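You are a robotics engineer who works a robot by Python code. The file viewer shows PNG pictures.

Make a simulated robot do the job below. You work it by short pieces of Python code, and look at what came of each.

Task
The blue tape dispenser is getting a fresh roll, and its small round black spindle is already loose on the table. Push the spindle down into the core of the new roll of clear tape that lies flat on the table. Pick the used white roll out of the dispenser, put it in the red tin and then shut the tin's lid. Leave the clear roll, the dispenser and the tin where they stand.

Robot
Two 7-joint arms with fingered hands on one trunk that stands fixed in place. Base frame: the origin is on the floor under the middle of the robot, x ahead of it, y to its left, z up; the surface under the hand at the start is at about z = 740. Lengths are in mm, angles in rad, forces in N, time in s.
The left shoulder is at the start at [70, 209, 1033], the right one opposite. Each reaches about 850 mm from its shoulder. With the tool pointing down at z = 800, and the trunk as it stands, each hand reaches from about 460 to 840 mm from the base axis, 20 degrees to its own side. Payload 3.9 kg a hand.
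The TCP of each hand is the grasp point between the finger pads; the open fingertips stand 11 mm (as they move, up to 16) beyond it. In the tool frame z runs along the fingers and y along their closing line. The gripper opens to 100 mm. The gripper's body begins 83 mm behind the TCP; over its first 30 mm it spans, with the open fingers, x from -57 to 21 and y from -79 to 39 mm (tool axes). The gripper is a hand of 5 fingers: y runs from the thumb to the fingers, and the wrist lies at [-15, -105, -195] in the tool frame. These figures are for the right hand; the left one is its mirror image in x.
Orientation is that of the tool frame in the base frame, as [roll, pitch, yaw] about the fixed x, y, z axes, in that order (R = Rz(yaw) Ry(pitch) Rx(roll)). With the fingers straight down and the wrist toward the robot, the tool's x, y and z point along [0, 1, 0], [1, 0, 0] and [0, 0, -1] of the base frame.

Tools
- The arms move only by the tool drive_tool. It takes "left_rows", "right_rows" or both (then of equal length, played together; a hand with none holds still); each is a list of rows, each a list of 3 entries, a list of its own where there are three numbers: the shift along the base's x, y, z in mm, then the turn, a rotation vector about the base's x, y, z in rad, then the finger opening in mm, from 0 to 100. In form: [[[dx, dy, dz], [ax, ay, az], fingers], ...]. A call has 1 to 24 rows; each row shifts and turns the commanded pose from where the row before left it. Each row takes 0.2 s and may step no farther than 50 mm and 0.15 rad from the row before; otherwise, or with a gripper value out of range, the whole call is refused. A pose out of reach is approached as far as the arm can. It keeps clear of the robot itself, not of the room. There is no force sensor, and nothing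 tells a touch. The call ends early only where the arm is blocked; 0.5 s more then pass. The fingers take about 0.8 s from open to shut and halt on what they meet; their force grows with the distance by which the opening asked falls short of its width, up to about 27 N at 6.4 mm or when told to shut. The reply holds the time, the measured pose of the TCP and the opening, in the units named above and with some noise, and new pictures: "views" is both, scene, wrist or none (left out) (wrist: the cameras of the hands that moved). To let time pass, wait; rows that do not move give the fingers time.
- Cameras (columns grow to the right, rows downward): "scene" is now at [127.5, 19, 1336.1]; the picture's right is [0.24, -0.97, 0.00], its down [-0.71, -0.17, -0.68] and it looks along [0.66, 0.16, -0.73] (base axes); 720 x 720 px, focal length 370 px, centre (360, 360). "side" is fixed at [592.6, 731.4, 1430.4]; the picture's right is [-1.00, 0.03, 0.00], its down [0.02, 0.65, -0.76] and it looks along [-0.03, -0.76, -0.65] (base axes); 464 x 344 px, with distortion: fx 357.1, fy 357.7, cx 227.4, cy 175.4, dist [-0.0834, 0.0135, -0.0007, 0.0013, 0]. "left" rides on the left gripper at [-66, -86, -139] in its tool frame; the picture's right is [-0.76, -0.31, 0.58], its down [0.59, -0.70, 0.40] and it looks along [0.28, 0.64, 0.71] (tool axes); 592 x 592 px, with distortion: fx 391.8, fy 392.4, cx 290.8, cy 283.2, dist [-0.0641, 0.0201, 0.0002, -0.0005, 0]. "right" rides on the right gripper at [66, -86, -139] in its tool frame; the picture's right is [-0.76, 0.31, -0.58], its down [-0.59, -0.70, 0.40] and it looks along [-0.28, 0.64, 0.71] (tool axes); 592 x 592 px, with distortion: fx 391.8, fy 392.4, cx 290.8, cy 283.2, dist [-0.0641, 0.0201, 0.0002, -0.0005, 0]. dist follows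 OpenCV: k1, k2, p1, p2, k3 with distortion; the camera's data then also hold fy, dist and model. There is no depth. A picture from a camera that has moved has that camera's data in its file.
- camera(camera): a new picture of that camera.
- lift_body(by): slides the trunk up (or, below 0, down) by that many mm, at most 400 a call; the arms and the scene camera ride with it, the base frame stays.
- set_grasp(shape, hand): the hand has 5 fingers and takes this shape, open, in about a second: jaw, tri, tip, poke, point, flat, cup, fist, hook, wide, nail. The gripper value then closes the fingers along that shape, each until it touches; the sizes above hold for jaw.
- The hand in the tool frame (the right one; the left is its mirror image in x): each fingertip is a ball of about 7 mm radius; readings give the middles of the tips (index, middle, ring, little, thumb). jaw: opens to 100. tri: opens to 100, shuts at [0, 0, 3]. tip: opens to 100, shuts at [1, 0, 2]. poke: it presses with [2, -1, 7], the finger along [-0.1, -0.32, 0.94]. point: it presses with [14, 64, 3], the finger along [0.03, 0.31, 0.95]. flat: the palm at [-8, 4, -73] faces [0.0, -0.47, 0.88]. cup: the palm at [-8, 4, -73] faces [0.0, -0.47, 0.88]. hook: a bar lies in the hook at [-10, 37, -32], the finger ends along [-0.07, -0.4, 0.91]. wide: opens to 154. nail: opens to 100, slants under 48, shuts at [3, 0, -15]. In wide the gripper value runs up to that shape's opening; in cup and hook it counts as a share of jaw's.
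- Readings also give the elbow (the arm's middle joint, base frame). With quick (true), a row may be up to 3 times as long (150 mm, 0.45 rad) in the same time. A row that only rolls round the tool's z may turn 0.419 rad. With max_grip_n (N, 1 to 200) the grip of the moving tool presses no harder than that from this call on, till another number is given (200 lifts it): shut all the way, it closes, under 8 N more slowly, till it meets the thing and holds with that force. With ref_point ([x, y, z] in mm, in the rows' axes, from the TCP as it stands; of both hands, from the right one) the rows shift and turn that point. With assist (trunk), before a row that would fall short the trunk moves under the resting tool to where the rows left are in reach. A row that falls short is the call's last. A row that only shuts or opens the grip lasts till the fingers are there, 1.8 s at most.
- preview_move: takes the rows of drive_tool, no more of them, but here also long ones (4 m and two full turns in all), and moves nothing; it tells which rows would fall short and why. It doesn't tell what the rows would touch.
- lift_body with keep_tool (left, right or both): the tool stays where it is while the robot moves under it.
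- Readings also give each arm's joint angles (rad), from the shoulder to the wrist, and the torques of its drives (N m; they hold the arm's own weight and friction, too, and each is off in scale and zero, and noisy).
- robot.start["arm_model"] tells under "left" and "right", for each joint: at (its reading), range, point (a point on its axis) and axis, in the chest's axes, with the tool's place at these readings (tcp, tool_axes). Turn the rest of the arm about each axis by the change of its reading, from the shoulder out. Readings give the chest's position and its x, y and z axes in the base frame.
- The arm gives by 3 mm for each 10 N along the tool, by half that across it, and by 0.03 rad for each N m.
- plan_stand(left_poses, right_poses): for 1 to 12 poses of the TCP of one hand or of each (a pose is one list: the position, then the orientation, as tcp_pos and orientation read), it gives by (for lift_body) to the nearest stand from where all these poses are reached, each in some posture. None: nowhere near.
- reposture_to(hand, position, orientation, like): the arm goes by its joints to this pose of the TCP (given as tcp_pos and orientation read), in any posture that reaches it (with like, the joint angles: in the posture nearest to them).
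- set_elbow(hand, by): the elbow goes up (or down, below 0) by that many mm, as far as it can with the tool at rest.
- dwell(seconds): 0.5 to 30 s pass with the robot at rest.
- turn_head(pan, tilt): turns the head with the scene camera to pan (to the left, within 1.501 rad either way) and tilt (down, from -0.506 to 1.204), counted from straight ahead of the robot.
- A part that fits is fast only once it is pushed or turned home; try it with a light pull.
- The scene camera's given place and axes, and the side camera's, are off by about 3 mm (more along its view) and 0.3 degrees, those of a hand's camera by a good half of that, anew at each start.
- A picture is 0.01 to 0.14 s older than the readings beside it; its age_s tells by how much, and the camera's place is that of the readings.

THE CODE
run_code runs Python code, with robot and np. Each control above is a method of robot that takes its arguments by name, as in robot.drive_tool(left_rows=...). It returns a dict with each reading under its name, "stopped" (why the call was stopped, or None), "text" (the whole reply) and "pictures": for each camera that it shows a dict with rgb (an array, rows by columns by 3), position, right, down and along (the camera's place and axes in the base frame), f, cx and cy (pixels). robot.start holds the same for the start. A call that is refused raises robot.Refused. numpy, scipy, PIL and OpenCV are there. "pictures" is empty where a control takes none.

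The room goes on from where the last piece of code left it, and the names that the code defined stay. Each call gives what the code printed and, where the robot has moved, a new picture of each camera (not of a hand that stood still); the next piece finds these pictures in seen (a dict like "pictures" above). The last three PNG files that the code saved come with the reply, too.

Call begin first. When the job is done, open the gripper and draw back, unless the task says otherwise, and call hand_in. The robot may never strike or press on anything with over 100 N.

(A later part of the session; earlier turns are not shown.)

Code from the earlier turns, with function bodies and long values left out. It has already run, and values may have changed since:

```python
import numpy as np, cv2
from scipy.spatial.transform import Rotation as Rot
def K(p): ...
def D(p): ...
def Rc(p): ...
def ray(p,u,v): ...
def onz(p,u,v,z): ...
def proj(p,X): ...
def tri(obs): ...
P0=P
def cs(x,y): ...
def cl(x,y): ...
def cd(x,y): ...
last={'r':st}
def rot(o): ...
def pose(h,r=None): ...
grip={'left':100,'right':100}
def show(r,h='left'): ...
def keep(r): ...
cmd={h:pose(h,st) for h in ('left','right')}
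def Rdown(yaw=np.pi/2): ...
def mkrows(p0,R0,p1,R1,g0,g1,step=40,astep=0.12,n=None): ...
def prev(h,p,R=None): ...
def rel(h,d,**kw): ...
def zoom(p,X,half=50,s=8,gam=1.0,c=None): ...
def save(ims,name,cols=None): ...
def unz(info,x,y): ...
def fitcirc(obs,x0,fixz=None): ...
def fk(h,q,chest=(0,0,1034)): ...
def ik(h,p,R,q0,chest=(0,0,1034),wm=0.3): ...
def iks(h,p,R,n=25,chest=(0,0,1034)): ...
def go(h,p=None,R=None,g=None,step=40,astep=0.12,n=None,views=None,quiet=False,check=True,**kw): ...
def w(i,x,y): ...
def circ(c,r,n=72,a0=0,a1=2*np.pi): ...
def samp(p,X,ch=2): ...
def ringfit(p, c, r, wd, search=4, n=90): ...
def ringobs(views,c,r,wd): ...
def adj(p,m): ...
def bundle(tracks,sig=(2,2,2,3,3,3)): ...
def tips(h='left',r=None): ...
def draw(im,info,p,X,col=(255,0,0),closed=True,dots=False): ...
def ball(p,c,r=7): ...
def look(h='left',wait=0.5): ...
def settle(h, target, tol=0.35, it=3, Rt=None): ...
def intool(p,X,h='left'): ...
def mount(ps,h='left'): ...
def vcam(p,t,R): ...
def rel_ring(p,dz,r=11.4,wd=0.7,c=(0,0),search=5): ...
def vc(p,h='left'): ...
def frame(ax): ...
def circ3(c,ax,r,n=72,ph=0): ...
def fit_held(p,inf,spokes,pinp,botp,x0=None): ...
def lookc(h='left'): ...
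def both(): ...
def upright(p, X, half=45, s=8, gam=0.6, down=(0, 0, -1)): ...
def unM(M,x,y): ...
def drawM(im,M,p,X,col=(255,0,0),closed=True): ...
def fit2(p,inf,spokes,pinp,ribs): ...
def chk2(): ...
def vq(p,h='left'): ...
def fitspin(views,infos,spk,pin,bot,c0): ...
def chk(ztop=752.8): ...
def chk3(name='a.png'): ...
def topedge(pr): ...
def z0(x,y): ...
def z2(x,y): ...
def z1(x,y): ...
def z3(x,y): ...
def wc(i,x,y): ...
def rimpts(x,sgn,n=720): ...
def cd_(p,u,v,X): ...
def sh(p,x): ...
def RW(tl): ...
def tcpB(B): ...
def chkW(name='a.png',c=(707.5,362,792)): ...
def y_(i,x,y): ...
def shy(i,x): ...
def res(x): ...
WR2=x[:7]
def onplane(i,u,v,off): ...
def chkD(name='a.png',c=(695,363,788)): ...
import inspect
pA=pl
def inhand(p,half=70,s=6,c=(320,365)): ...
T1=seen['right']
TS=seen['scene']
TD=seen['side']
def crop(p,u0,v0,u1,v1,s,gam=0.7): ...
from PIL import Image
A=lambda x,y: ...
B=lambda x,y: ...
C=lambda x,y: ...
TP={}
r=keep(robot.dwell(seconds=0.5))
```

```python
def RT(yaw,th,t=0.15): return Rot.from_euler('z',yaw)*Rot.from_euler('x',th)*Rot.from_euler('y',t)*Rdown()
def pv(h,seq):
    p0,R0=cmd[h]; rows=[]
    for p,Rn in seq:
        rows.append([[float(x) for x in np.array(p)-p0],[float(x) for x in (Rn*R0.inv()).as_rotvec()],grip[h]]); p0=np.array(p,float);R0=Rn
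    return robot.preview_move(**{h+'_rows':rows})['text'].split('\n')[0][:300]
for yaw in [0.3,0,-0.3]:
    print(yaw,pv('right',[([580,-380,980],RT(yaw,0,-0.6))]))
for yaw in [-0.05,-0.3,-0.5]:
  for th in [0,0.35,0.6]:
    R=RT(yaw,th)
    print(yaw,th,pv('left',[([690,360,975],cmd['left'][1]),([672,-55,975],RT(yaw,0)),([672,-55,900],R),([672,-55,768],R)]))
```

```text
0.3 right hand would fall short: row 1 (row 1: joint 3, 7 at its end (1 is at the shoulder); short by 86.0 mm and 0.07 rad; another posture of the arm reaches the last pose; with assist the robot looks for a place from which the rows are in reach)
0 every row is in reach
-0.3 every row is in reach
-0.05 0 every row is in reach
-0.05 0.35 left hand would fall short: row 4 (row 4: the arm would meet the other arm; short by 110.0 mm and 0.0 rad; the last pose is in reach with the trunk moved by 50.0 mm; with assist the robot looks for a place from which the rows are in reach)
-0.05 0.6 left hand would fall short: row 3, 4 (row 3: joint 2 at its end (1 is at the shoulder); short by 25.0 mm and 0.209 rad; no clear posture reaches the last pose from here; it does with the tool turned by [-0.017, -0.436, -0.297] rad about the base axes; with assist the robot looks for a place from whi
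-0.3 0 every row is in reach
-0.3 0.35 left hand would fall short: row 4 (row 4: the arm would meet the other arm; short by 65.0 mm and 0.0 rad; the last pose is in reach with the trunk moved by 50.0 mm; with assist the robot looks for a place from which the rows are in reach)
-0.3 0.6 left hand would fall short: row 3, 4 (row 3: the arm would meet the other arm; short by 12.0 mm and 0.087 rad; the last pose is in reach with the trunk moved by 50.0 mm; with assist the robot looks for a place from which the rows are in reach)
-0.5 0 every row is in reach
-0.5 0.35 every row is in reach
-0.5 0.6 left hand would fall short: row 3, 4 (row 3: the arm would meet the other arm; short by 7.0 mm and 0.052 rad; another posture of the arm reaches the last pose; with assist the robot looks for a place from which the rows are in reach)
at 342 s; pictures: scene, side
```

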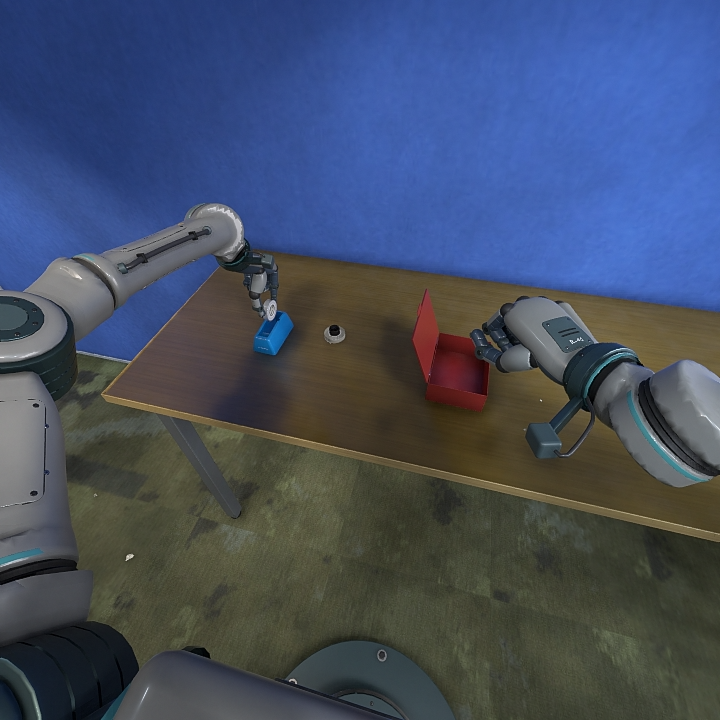

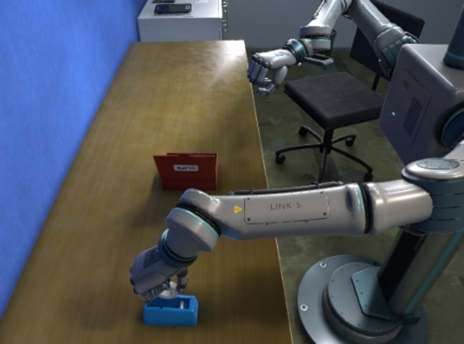

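```python
r=go('right',[580,-380,980],RT(0,0,-0.6),step=40)
print(r['right_joint angles'])
for yaw in [-0.05,-0.3,-0.5]:
  for th in [0.35,0.5,0.65]:
    R=RT(yaw,th)
    print(yaw,th,pv('left',[([690,360,975],cmd['left'][1]),([672,-55,975],RT(yaw,0)),([672,-55,900],R),([672,-55,768],R)])[:150])
print(r['left_fingertips'][::4], r['left_width'])
```

```text
t 343.8 stop None pos [581.2, -380.0, 979.9] ori [2.541, -0.002, 1.572] w 0.0 elbow [71.5, -496.4, 996.2]
[2.611, 1.756, 0.747, 2.086, 0.719, 0.815, -2.738]
-0.05 0.35 every row is in reach
-0.05 0.5 left hand would fall short: row 3, 4 (row 3: the arm would meet the robot's body; short by 14.0 mm and 0.087 rad; the last pose is in reach with the t
-0.05 0.65 left hand would fall short: row 3, 4 (row 3: joint 2 at its end (1 is at the shoulder); short by 30.0 mm and 0.244 rad; no clear posture reaches the l
-0.3 0.35 every row is in reach
-0.3 0.5 every row is in reach
-0.3 0.65 every row is in reach
-0.5 0.35 every row is in reach
-0.5 0.5 every row is in reach
-0.5 0.65 every row is in reach
[[0.5, 26.6, 4.4], [-1.1, -26.8, 3.6]] 35.8
at 344 s; pictures: scene, right, side
```

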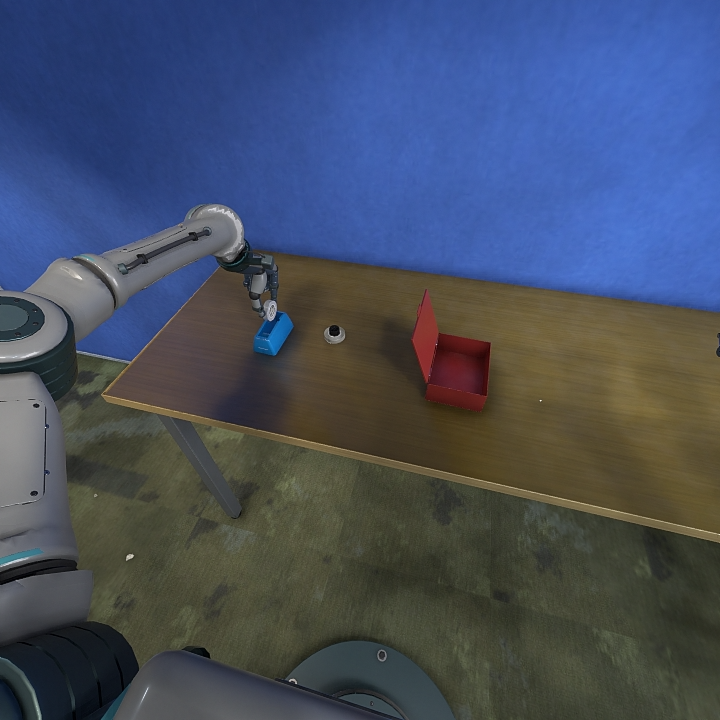

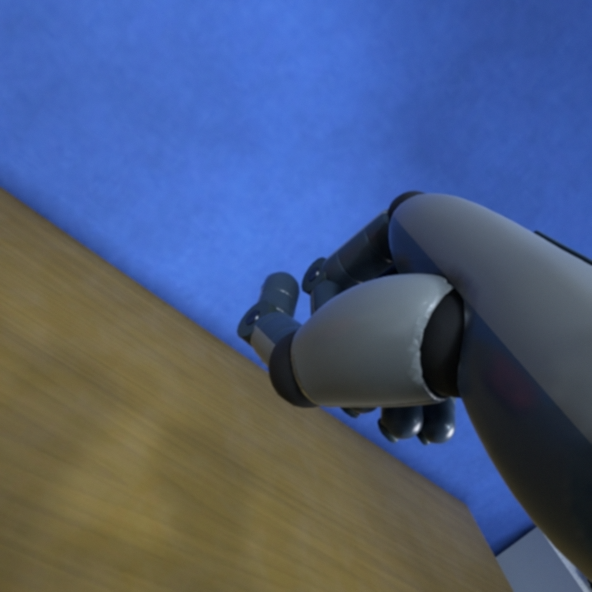

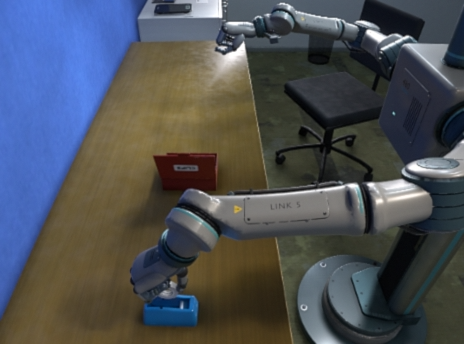

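```python
def smooth(h,p,R=None,n=20,**kw):
    p0,R0=cmd[h]; p=np.array(p,float); R=R0 if R is None else R
    rv=(R*R0.inv()).as_rotvec(); s=(1-np.cos(np.linspace(0,np.pi,n+1)))/2; d=np.diff(s)
    rows=[[[float(x) for x in (p-p0)*k],[float(x) for x in rv*k],grip[h]] for k in d]
    a={h+'_rows':rows}; t=robot.preview_move(**a)['text']
    if 'every row is in reach' not in t: raise RuntimeError(t)
    r=keep(robot.drive_tool(**a,**kw)); cmd[h]=(p,R)
    if r['stopped'] or np.linalg.norm(pose(h)[0]-p)>10:
        cmd[h]=pose(h,r); raise RuntimeError('STOPPED '+r['text'])
    return r
r=smooth('left',[690,330,900],n=12)
print(r['left_fingertips'][::4], r['left_width'])
r=smooth('left',[680,160,970],RT(-0.15,0),n=20)
print(r['left_fingertips'][::4], r['left_width'], r['left_joint angles'])
pl=look('left'); save([inhand(pA,70,5),inhand(pl,70,5)],'b.png')
```

```text
[[0.5, 26.6, 4.4], [-0.6, -26.5, 3.0]] 35.8
[[0.5, 26.6, 4.4], [-0.6, -26.5, 3.0]] 35.8 [2.175, 0.489, 0.956, 1.148, -0.794, -1.264, 0.73]
at 351 s; pictures: scene, left, side, b.png
```

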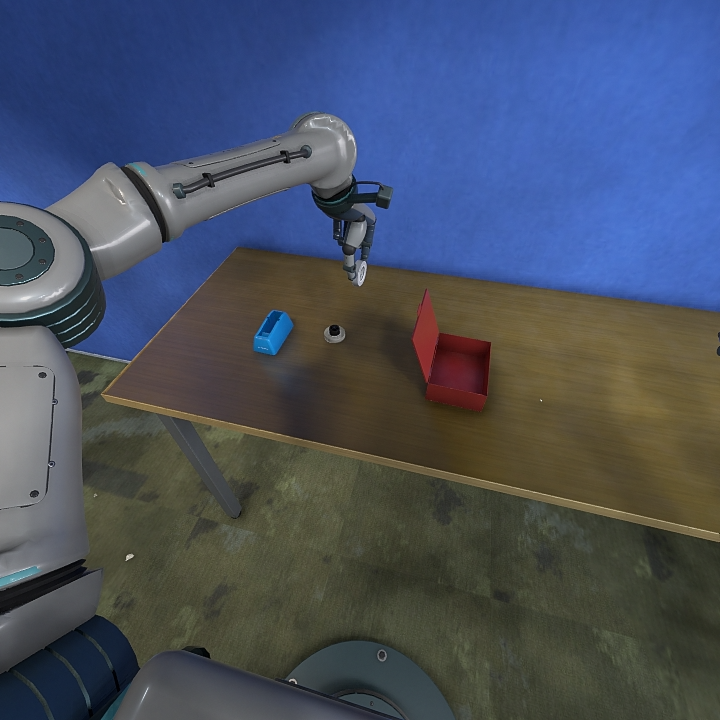

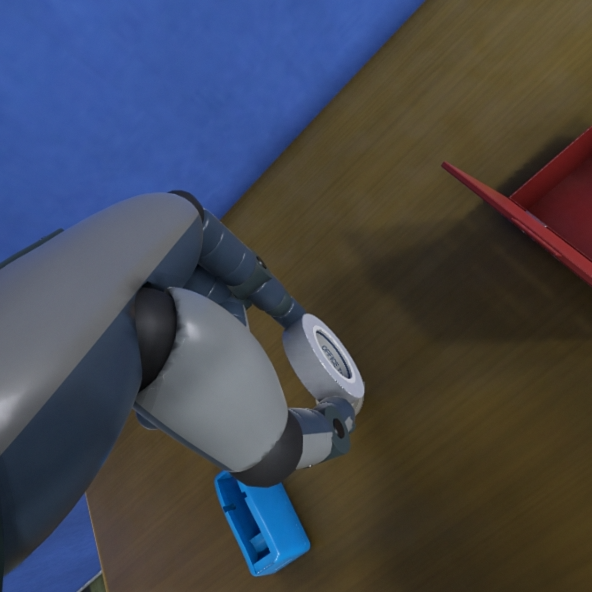

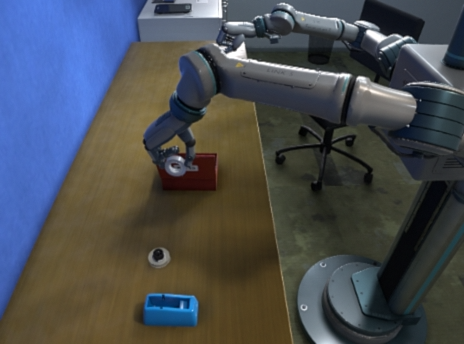

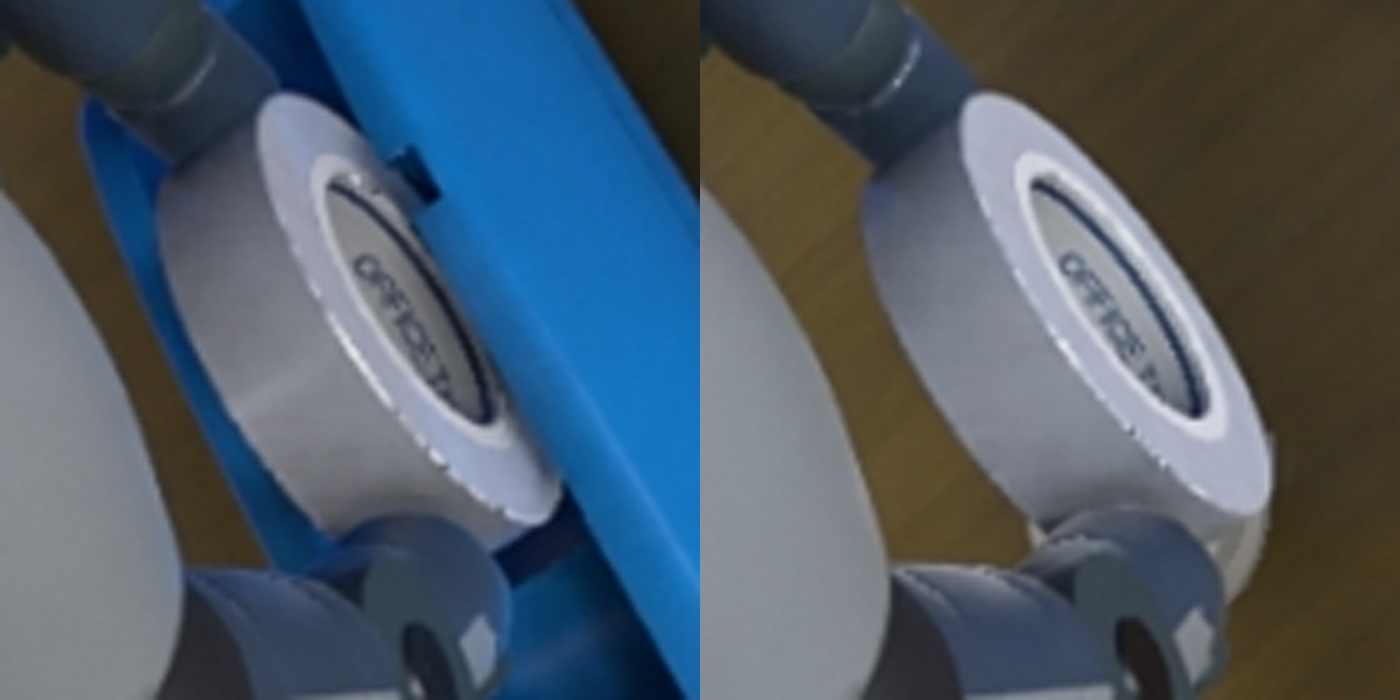

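```python
r=smooth('left',[672,-60,965],RT(-0.3,0.1),n=18)
print(r['left_fingertips'][::4], r['left_width'], r['left_joint angles'])
r=smooth('left',[672,-62,850],RT(-0.3,0.35),n=14)
print(r['left_fingertips'][::4], r['left_width'], r['left_joint angles'], r['left_elbow'])
pl=look('left'); save([inhand(pA,70,5),inhand(pl,70,5)],'b.png')
```

```text
[[0.5, 26.6, 4.4], [0.3, -27.5, 3.1]] 35.7 [2.059, -0.084, 1.03, 0.761, -0.737, -1.368, 0.833]
[[0.5, 26.6, 4.4], [0.3, -27.5, 3.1]] 35.7 [1.944, -0.223, 0.827, 0.822, -0.958, -1.241, 0.96] [333.6, 126.0, 1117.2]
at 359 s; pictures: scene, left, side, b.png
```

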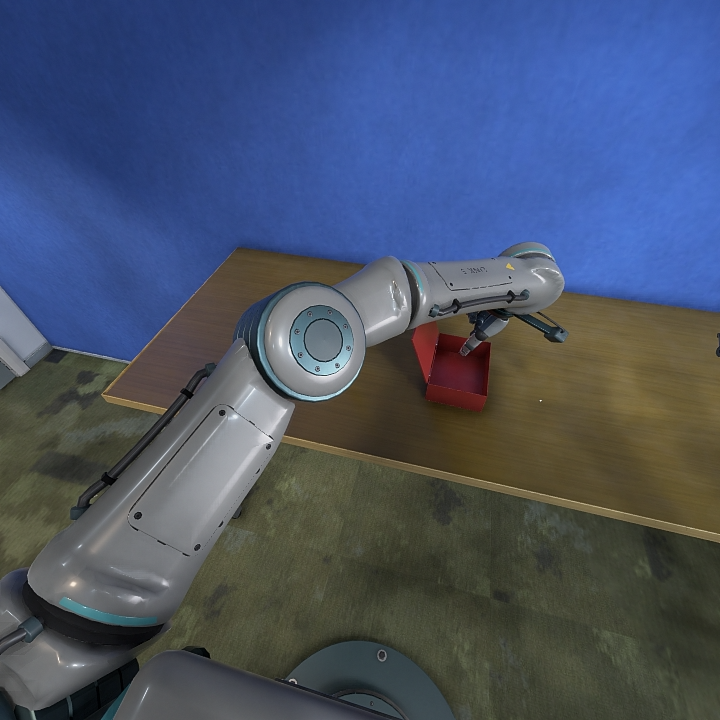

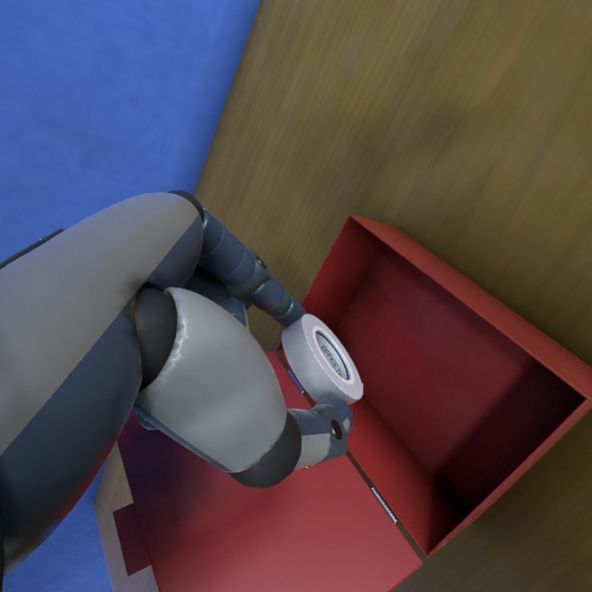

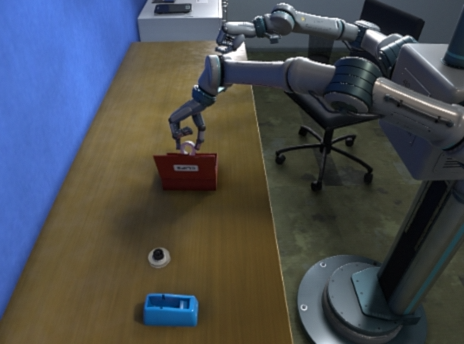

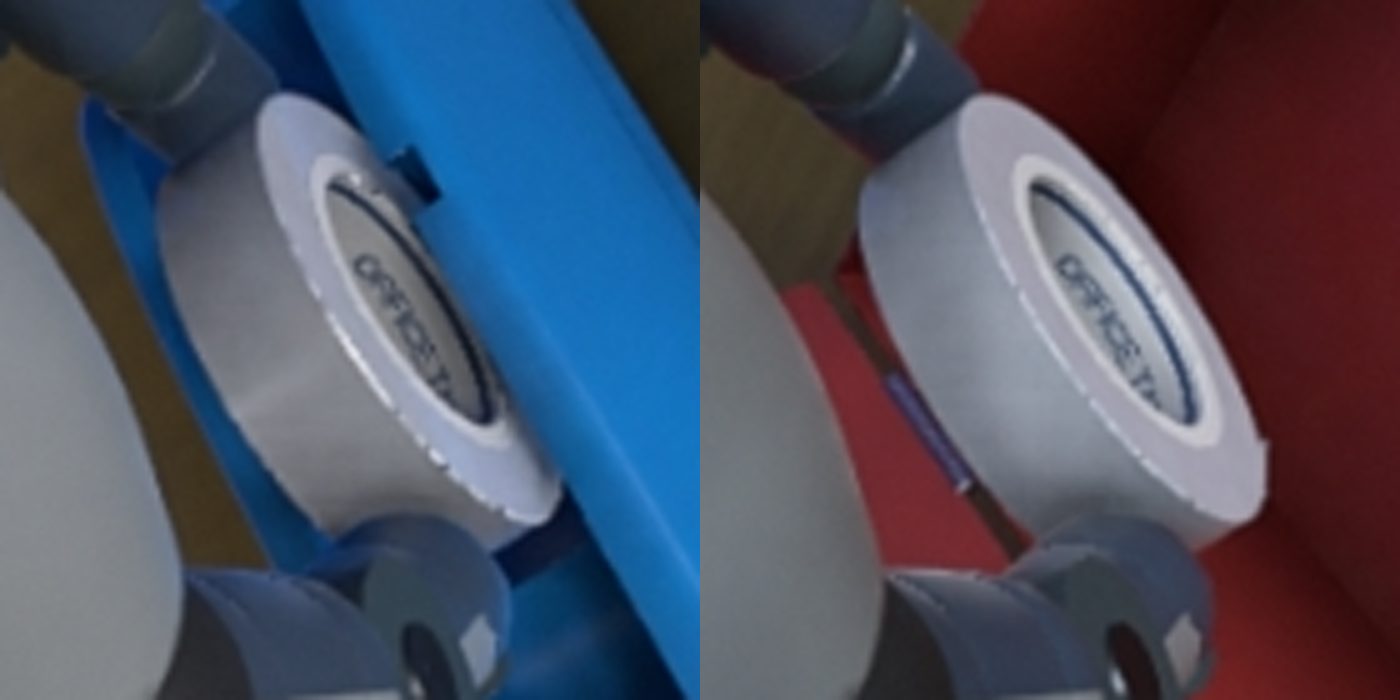

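```python
L1=vq(pl)
r=smooth('left',[672,-52,795],RT(-0.3,0.5),n=12)
print(r['left_fingertips'][::4], r['left_width'], r['left_joint torques'])
pl=look('left'); L2=vq(pl)
Image.fromarray(crop(L1,240,190,592,592,3,0.6)).save('a.png')
Image.fromarray(crop(L2,200,100,592,592,2.5,0.6)).save('b.png')
```

```text
Traceback (most recent call last):
  File "code112", line 1, in <module>
    L1=vq(pl)
  File "code49", line 4, in vq
    t,R=pose(h,p['rd']); return vcam(p,(2*p['cmd'][0]+t)/3,R)
                                          ~^^^^^^^
KeyError: 'cmd'
at 359 s; pictures: none, as the robot has not moved
```

```python
L1=vq(lookc('left'))
r=smooth('left',[672,-52,795],RT(-0.3,0.5),n=12)
print(r['left_fingertips'][::4], r['left_width'], r['left_joint torques'])
pl=lookc('left'); L2=vq(pl)
Image.fromarray(crop(L1,240,190,592,592,3,0.6)).save('a.png')
Image.fromarray(crop(L2,200,100,592,592,2.5,0.6)).save('b.png')
```

```text
[[0.5, 26.6, 4.4], [0.3, -27.5, 3.1]] 35.7 [17.28, 1.08, 2.56, -6.44, -0.66, -0.02, -0.01]
at 362 s; pictures: scene, left, side, a.png, b.png
```

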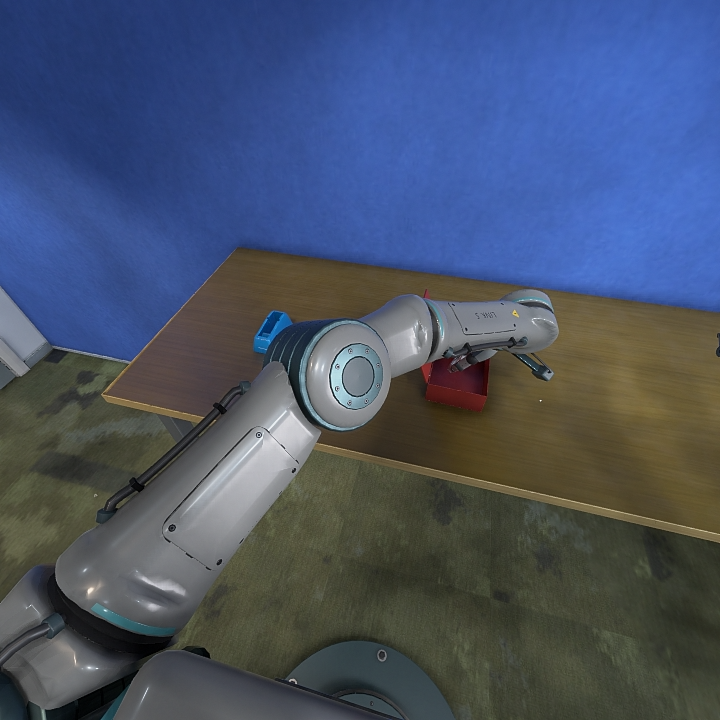

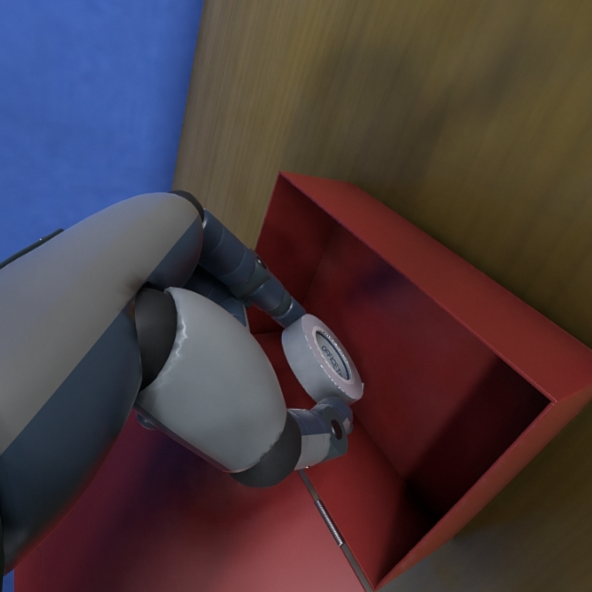

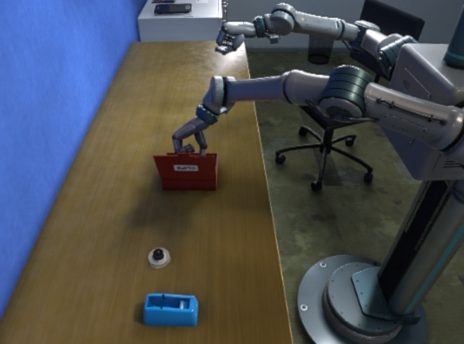

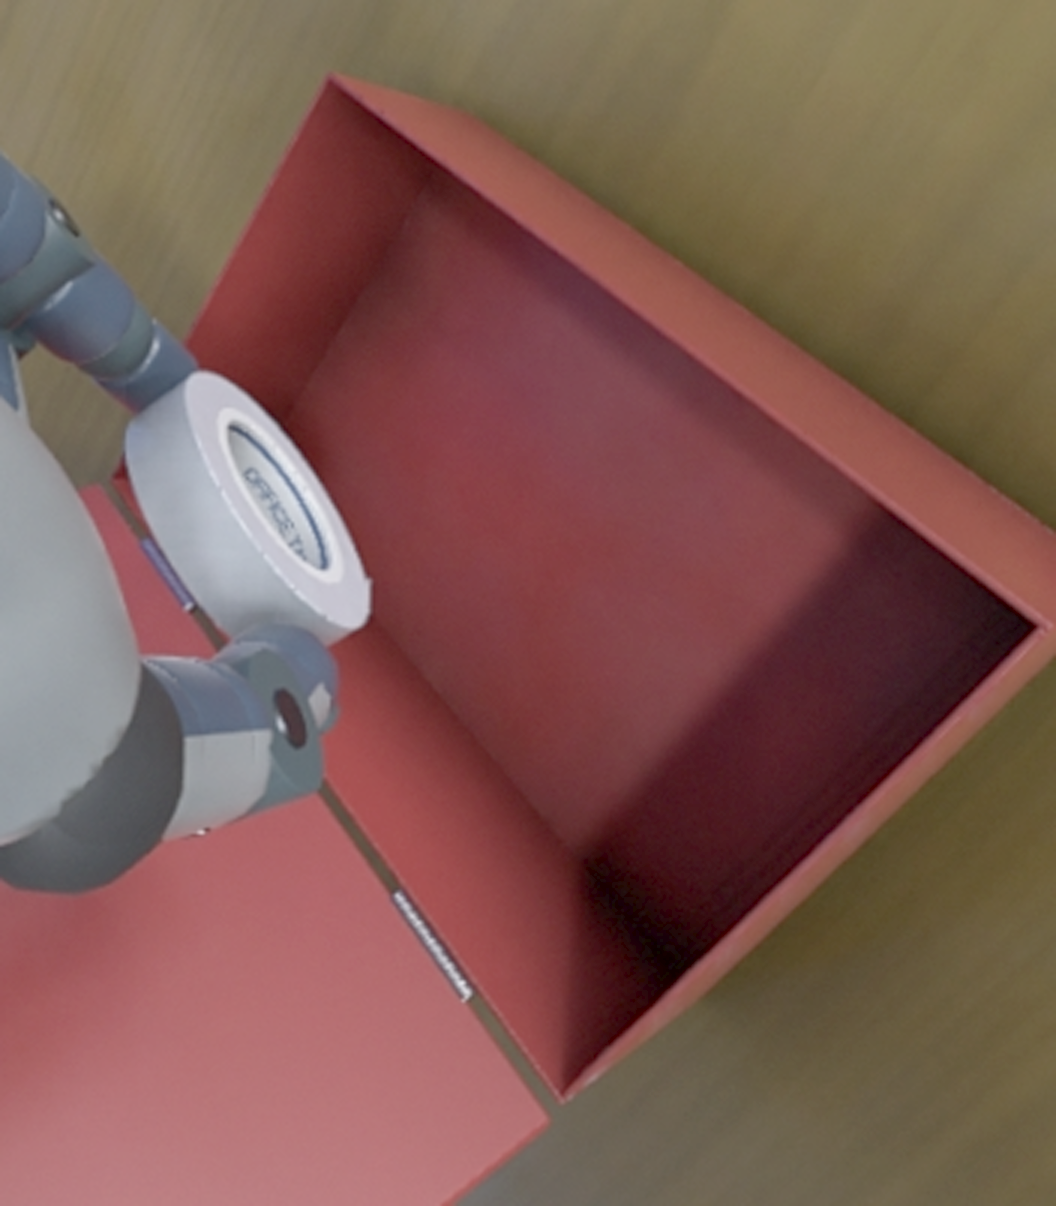

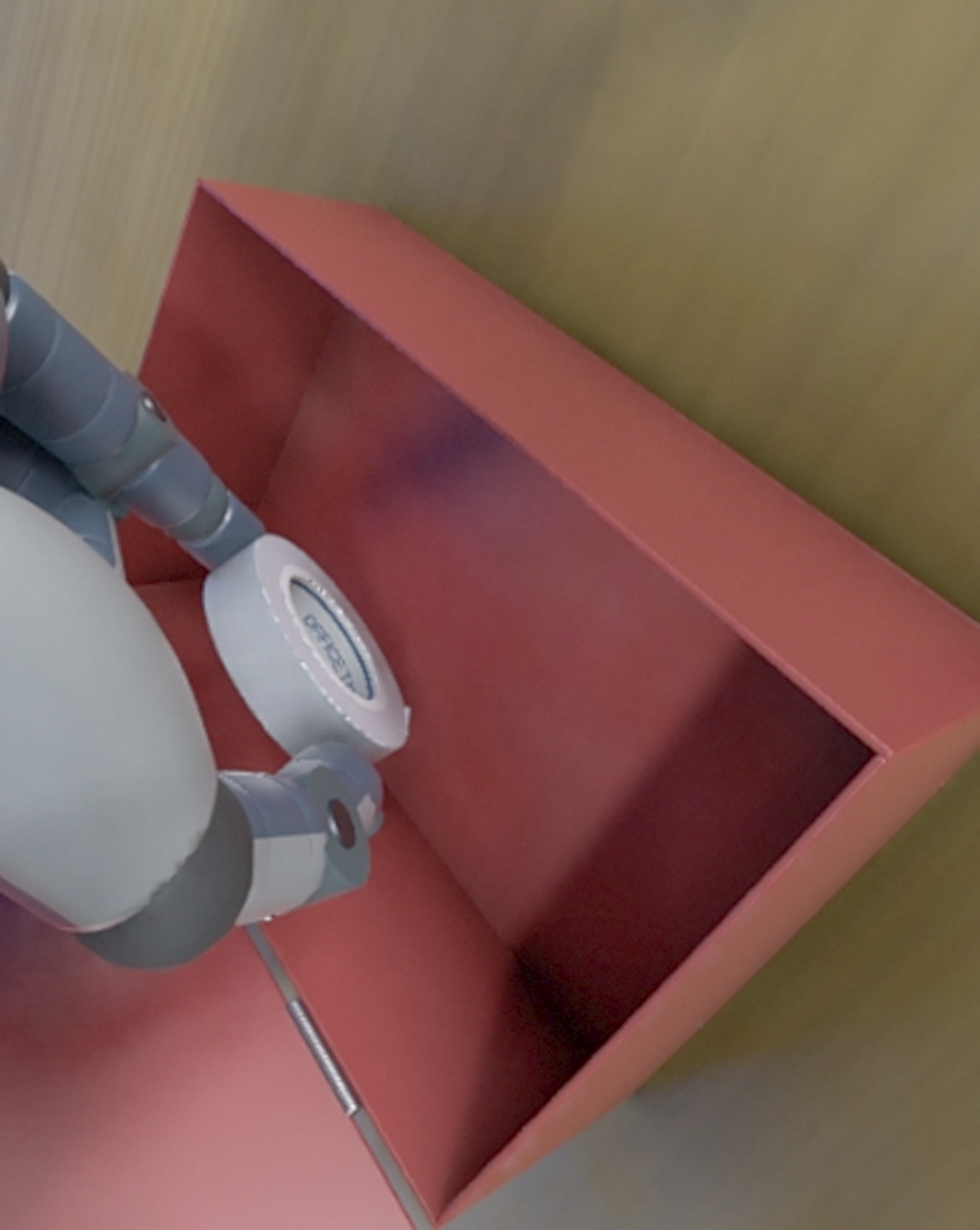

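```python
E=lambda x,y:(L1,240+(x+.5)/3-.5,190+(y+.5)/3-.5)
F=lambda x,y:(L2,200+(x+.5)/2.5-.5,100+(y+.5)/2.5-.5)
for k,o in {'rim near hinge':[E(562,1102),F(438,1228),B(228,828),A(194,638)],
 'rim near free':[E(1048,629),F(890,755),B(698,926),A(499,1085)],
 'rim far free':[E(331,72),F(199,178),B(726,499),A(808,763)],
 'rim far hinge':[E(110,478),A(575,466),B(316,424)],
 'floor near hinge':[E(582,860),F(513,950)],
 'bot far free':[E(462,112),F(385,207)],
 }.items():
    TP[k]=tri(o)[0]; print(k,tri(o), tri(o[:2]))
print(onz(*E(462,112),740.6),onz(*F(385,207),740.6))
for z in [741,743,745]: print(z,onz(*E(582,860),z),onz(*F(513,950),z))
print(WR2)
```

```text
rim near hinge (array([596.5,   1. , 789.9]), [0.7, 0.8, 1.4, 2.4]) (array([597. ,   1.5, 790.2]), [0.2, 0.2])
rim near free (array([ 591.3, -107.8,  790.9]), [1.0, 0.6, 2.1, 2.5]) (array([ 591.9, -106.3,  788.7]), [0.3, 0.3])
rim far free (array([ 741.5, -114.7,  788.5]), [0.4, 0.9, 1.8, 2.3]) (array([ 738.3, -115.4,  791.5]), [0.1, 0.1])
rim far hinge (array([746. ,  -6.1, 788.8]), [1.0, 1.8, 1.2]) (array([747.5,  -4.9, 786.9]), [1.2, 1.2])
floor near hinge (array([627.1,  -1.8, 743. ]), [0.7, 0.7]) (array([627.1,  -1.8, 743. ]), [0.7, 0.7])
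bot far free (array([ 747.1, -113.3,  733.4]), [0.4, 0.4]) (array([ 747.1, -113.3,  733.4]), [0.4, 0.4])
[ 741.85 -114.03  740.6 ] [ 739.61 -115.53  740.6 ]
741 [626.94  -0.25 741.  ] [628.43  -0.15 741.  ]
743 [626.53  -1.57 743.  ] [627.74  -2.14 743.  ]
745 [626.12  -2.88 745.  ] [627.05  -4.14 745.  ]
[695.27 359.82 771.34  22.15   6.09  -0.06  -0.01]
at 362 s; pictures: none, as the robot has not moved
```

```python
ims=[]
r=smooth('left',[672,-50,779],n=6)
for z in [779,776,773.5]:
    r=go('left',[672,-50,z],step=2,quiet=True)
    pl=lookc('left'); ims.append(inhand(pl,70,4)); r=last['r']
    print(z,pose('left')[0],r['left_fingertips'][::4], r['left_width'], r['left_joint torques'])
save([(255*(i/255.)**0.7).astype(np.uint8) for i in ims],'c.png',3)
```

```text
779 [671.6 -49.1 779.1] [[0.5, 26.6, 4.4], [0.3, -27.5, 3.1]] 35.7 [17.45, 1.04, 2.82, -6.46, -0.6, -0.1, -0.05]
776 [672.1 -49.9 775.2] [[0.5, 26.6, 4.4], [0.3, -27.5, 3.1]] 35.7 [17.67, 0.98, 2.83, -6.41, -0.61, -0.1, -0.07]
773.5 [671.2 -49.8 772.1] [[0.5, 26.6, 4.4], [0.3, -27.5, 3.1]] 35.7 [16.6, 1.01, 2.64, -6.06, -0.47, -0.09, -0.04]
at 367 s; pictures: scene, left, side, c.png
```

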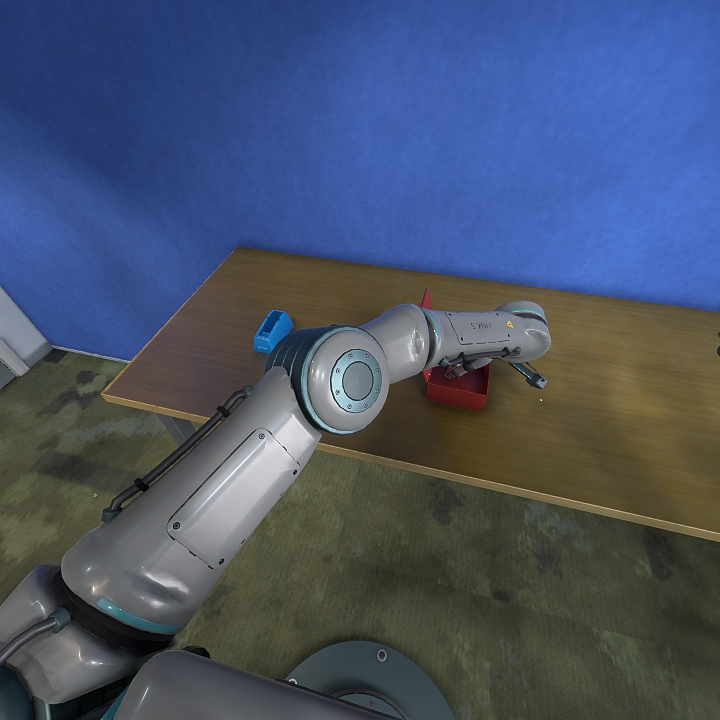

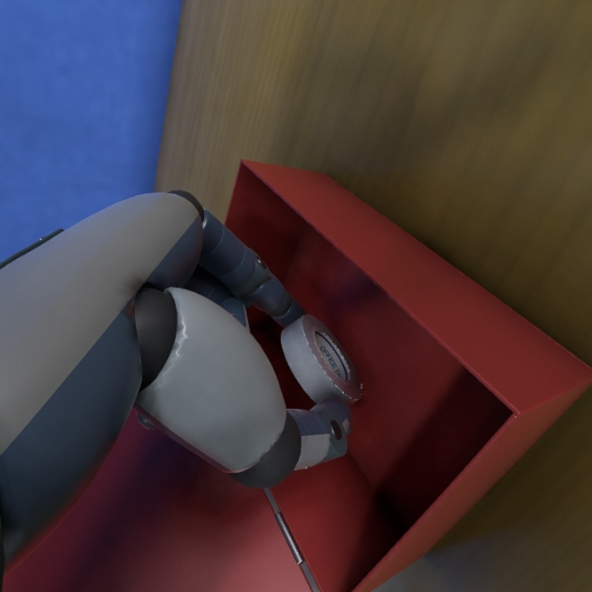

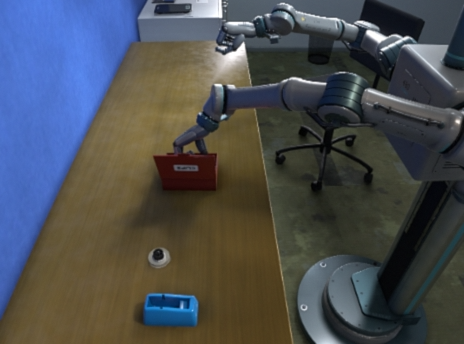

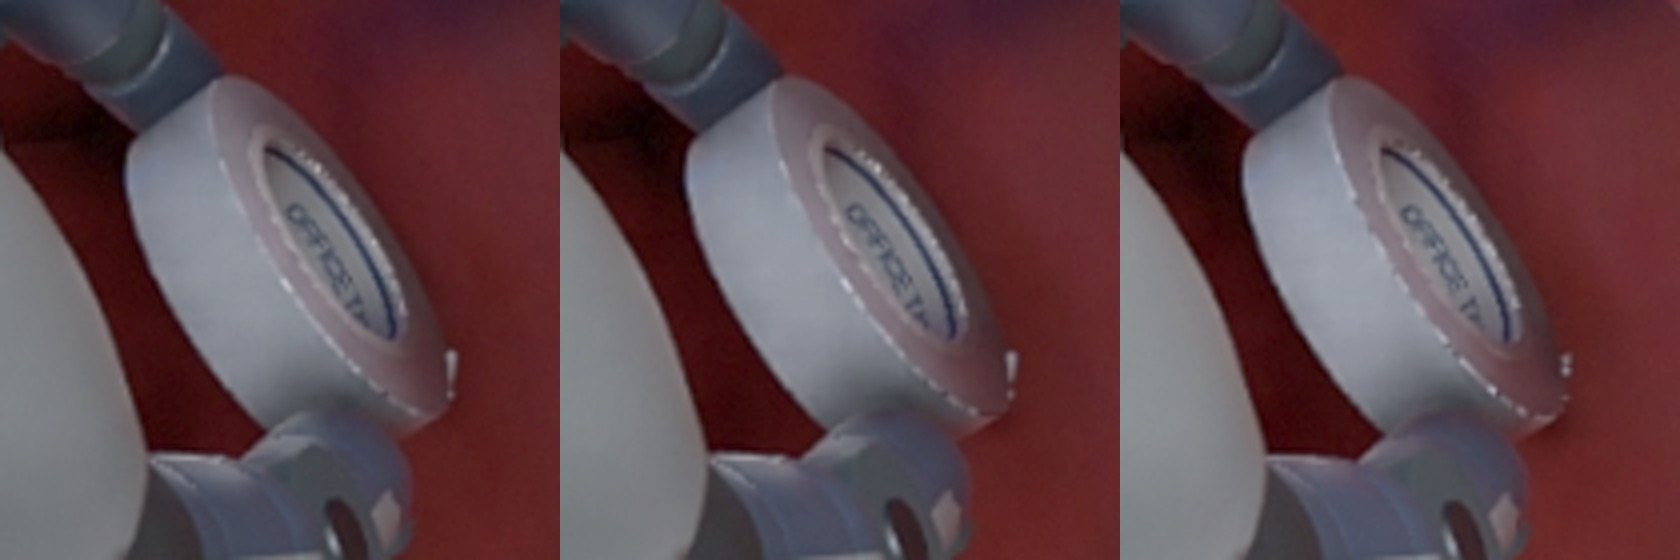

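```python
r=go('left',g=54,n=1,quiet=True)
r=keep(robot.dwell(seconds=1.0))
print(r['left_fingertips'][::4], r['left_width'], r['left_joint torques'])
```

```text
[[0.3, 34.2, 4.6], [-0.2, -34.9, 2.2]] 55.1 [17.34, 0.83, 2.67, -6.46, -0.6, -0.07, -0.08]
at 369 s; pictures: scene, left, side
```

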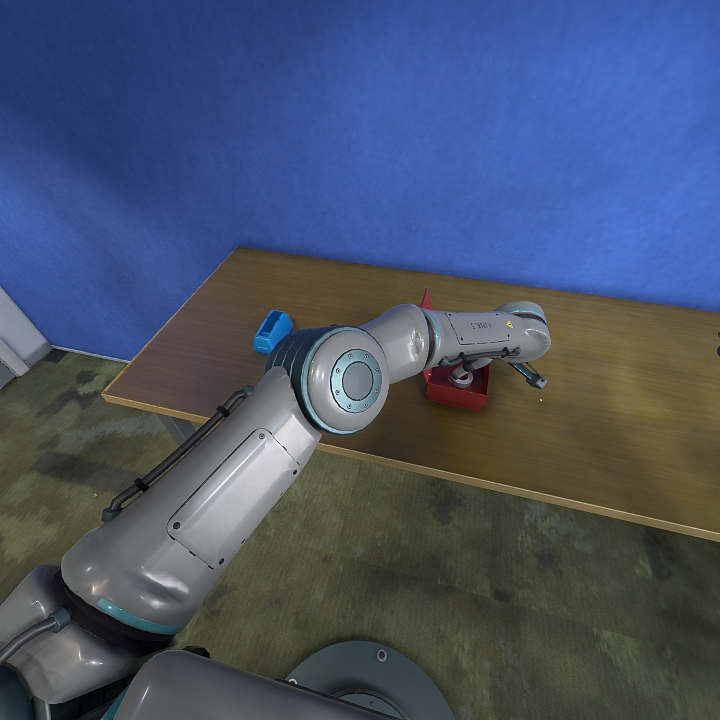

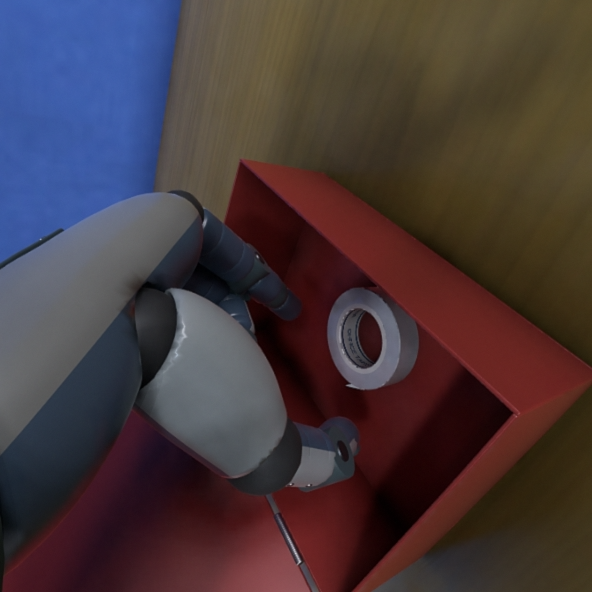

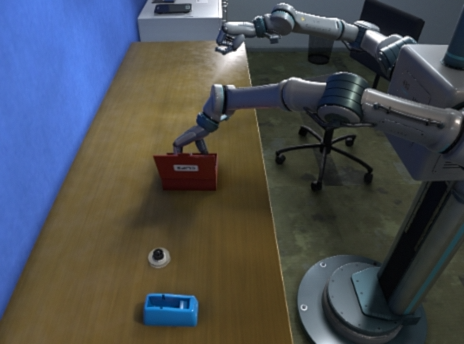

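```python
r=smooth('left',[672,-62,850],RT(-0.3,0.4),n=8)
r=smooth('left',[668,-66,960],RT(-0.3,0.1),n=8)
L3=vq(lookc('left'))
r=smooth('left',[640,200,1000],RT(-0.15,0),n=12)
print(r['left_joint angles'])
for j in robot.start['arm_model']['right']['joints'] if isinstance(robot.start['arm_model']['right'],dict) and 'joints' in robot.start['arm_model']['right'] else [robot.start['arm_model']['right']]: print(j)
Image.fromarray(L3['rgb']).save('a.png')
```

```text
[2.325, 0.649, 0.915, 1.335, -0.782, -1.323, 0.747]
{'at': [2.58169, 0.71646, 0.87109, 1.60361, 1.56626, 1.27339, -2.8941], 'range': [[-1.15192, 2.96706], [-0.40143, 2.56563], [-2.56563, 2.56563], [0.03491, 2.51327], [-2.86234, 2.86234], [-2.86234, 2.86234], [-3.00197, 3.00197]], 'point': [[70.0, -139.5, 0.0], [70.0, -208.7, 0.0], [104.6, -265.5, 55.2], [209.5, -380.9, 186.6], [308.3, -335.3, 212.4], [491.3, -198.3, 226.8], [524.2, -194.4, 182.9]], 'axis': [[0.0, -1.0, 0.0], [0.8474, 0.0, -0.531], [0.4004, -0.6568, 0.639], [-0.4236, 0.4857, 0.7647], [0.799, 0.5981, 0.0628], [0.0317, 0.8493, -0.527], [0.5977, 0.0711, -0.7986]], 'slides': [False, False, False, False, False, False, False], 'tcp': [594.0, -171.0, 31.8], 'tool_axes': [[-0.118, 0.993, 0.0001], [0.993, 0.118, 0.0001], [0.0001, 0.0001, -1.0]]}
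at 377 s; pictures: scene, left, side, a.png
```

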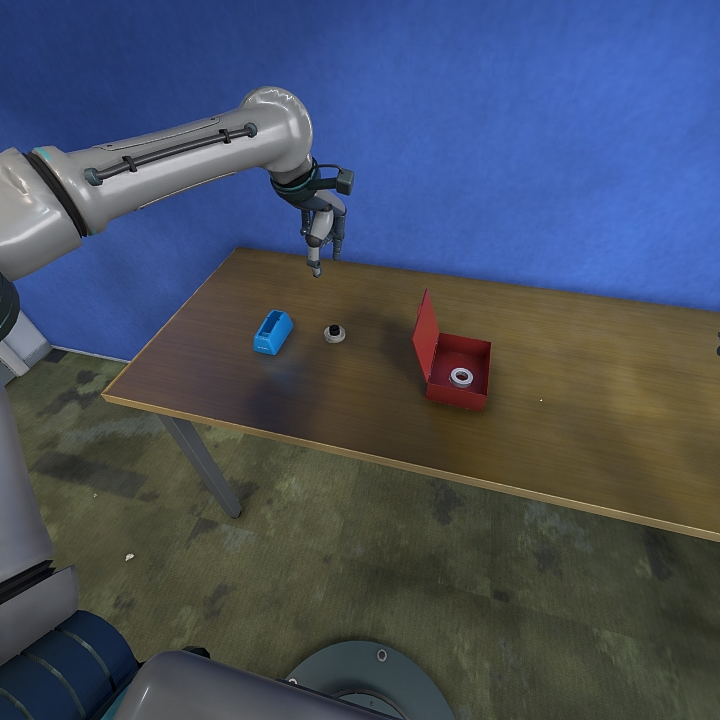

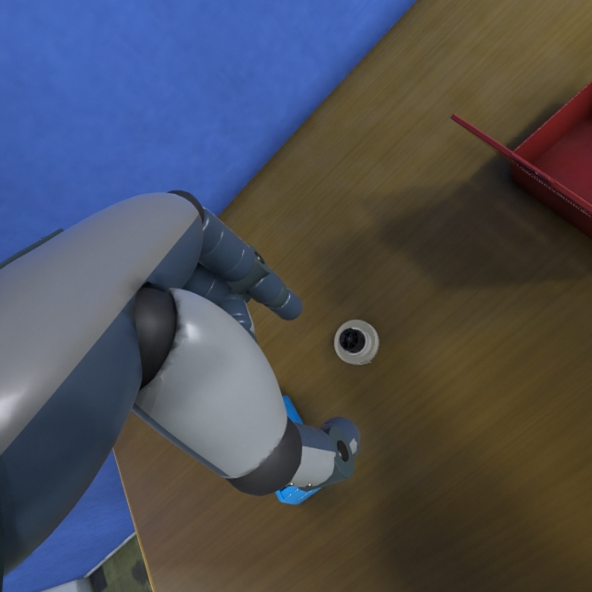

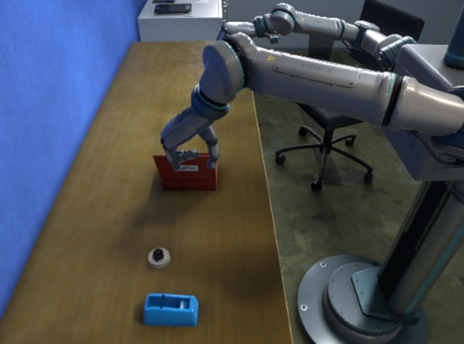

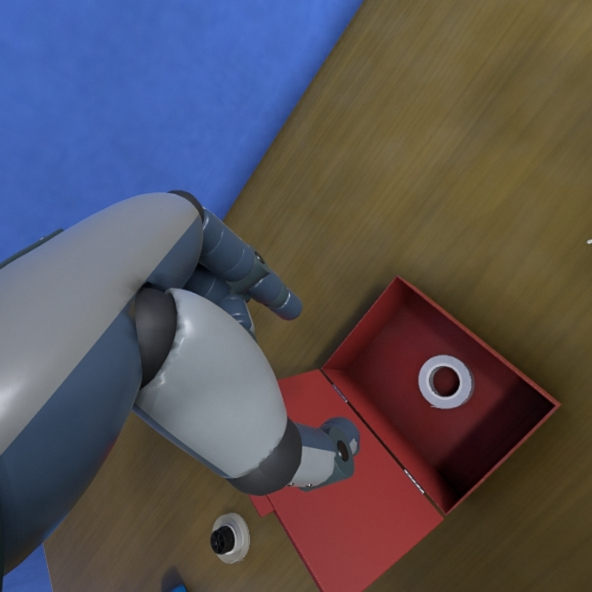

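```python
ps=P0['scene']; 
X=onz(seen['scene'],541,400,740.6); uv=proj(ps,X)[0]; print(X,uv)
u,v=int(uv[0]),int(uv[1])
save([crop(ps,u-30,v-30,u+30,v+30,6,1),crop(seen['scene'],511,370,571,430,6,1)],'a.png')
TY=-0.047; RZT=Rot.from_euler('z',TY); H0=np.array([671.3,-0.8,791.0])
def lidpt(phi,r,nn=0,xx=0):
    return H0+RZT.apply([xx,-r*np.cos(phi)+nn*np.sin(phi),r*np.sin(phi)+nn*np.cos(phi)])
def RL(th,beta,psi=np.pi/2): return RZT*Rot.from_euler('x',th)*Rot.from_euler('y',-beta)*Rot.from_euler('z',psi)*Rdown()
print(lidpt(np.radians(110),112),lidpt(np.radians(110),122))
for beta in [0.3,0.6]:
    print('beta',beta)
    iks('right',lidpt(np.radians(110),105),RL(0,beta),n=20)
    print(' end'); iks('right',lidpt(0,112),RL(0.75,beta),n=20)
```

```text
[ 649.48 -226.26  740.6 ] [540.96 400.1 ]
[673.1   37.46 896.25] [673.26  40.88 905.64]
beta 0.3
[ 2.23 -0.25  0.07  1.03 -2.57  1.03  1.04] 0.15 elbow [ 309. -136. 1181.]
[ 2.01  0.18  0.87  1.03 -0.12 -0.91 -1.04] 0.58 elbow [ 338. -238. 1140.]
[ 1.84  0.28  1.23  1.03 -0.55 -1.02 -0.82] 0.68 elbow [ 347. -260. 1100.]
[1.68 0.31 1.52 1.03 1.69 1.15 1.83] 0.71 elbow [ 352. -267. 1064.]
 end
[ 1.41  0.7   1.27  0.97  0.53 -1.18 -1.85] 0.94 elbow [ 305. -372.  987.]
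[ 0.95 -0.24 -2.21  0.97 -1.72 -2.29 -1.01] 0.16 elbow [ 313. -164.  882.]
[1.03 0.67 2.03 0.97 2.32 1.22 0.93] 0.54 elbow [ 284. -367.  921.]
[ 1.54  0.65  1.01  0.97  0.79 -1.21 -1.94] 0.94 elbow [ 314. -363. 1009.]
[ 0.98 -0.26 -2.15  0.97 -0.33  2.31  0.43] 0.14 elbow [ 315. -160.  888.]
beta 0.6
[ 2.37 -0.12  0.28  1.38 -2.32  0.51  0.76] 0.28 elbow [ 290. -166. 1218.]
[ 1.88  0.42  1.19  1.38 -1.06 -0.63 -0.71] 0.83 elbow [ 334. -302. 1108.]
[ 2.15  0.26  0.78  1.38 -0.42 -0.4  -1.15] 0.66 elbow [ 320. -263. 1171.]
[1.77 0.46 1.36 1.38 1.56 0.74 2.13] 0.86 elbow [ 337. -310. 1081.]
 end
[ 0.66 -0.3  -2.46  1.31 -1.61 -1.95 -1.24] 0.11 elbow [ 261. -143.  826.]
[ 1.92  0.31  0.09  1.31 -1.91  1.43 -0.27] 0.71 elbow [ 339. -294. 1100.]
[ 1.14  0.88  1.66  1.31  0.29 -0.74 -2.22] 0.78 elbow [ 259. -412.  950.]
[0.79 0.79 2.21 1.31 2.44 0.79 0.86] 0.35 elbow [ 239. -397.  892.]
[ 1.4   0.86  1.26  1.31  0.7  -0.79 -2.44] 0.56 elbow [ 275. -409.  990.]
[ 1.62 -0.4  -0.9   1.31 -2.84 -2.21 -1.86] 0.0 elbow [ 345. -118. 1030.]
at 377 s; pictures: a.png
```

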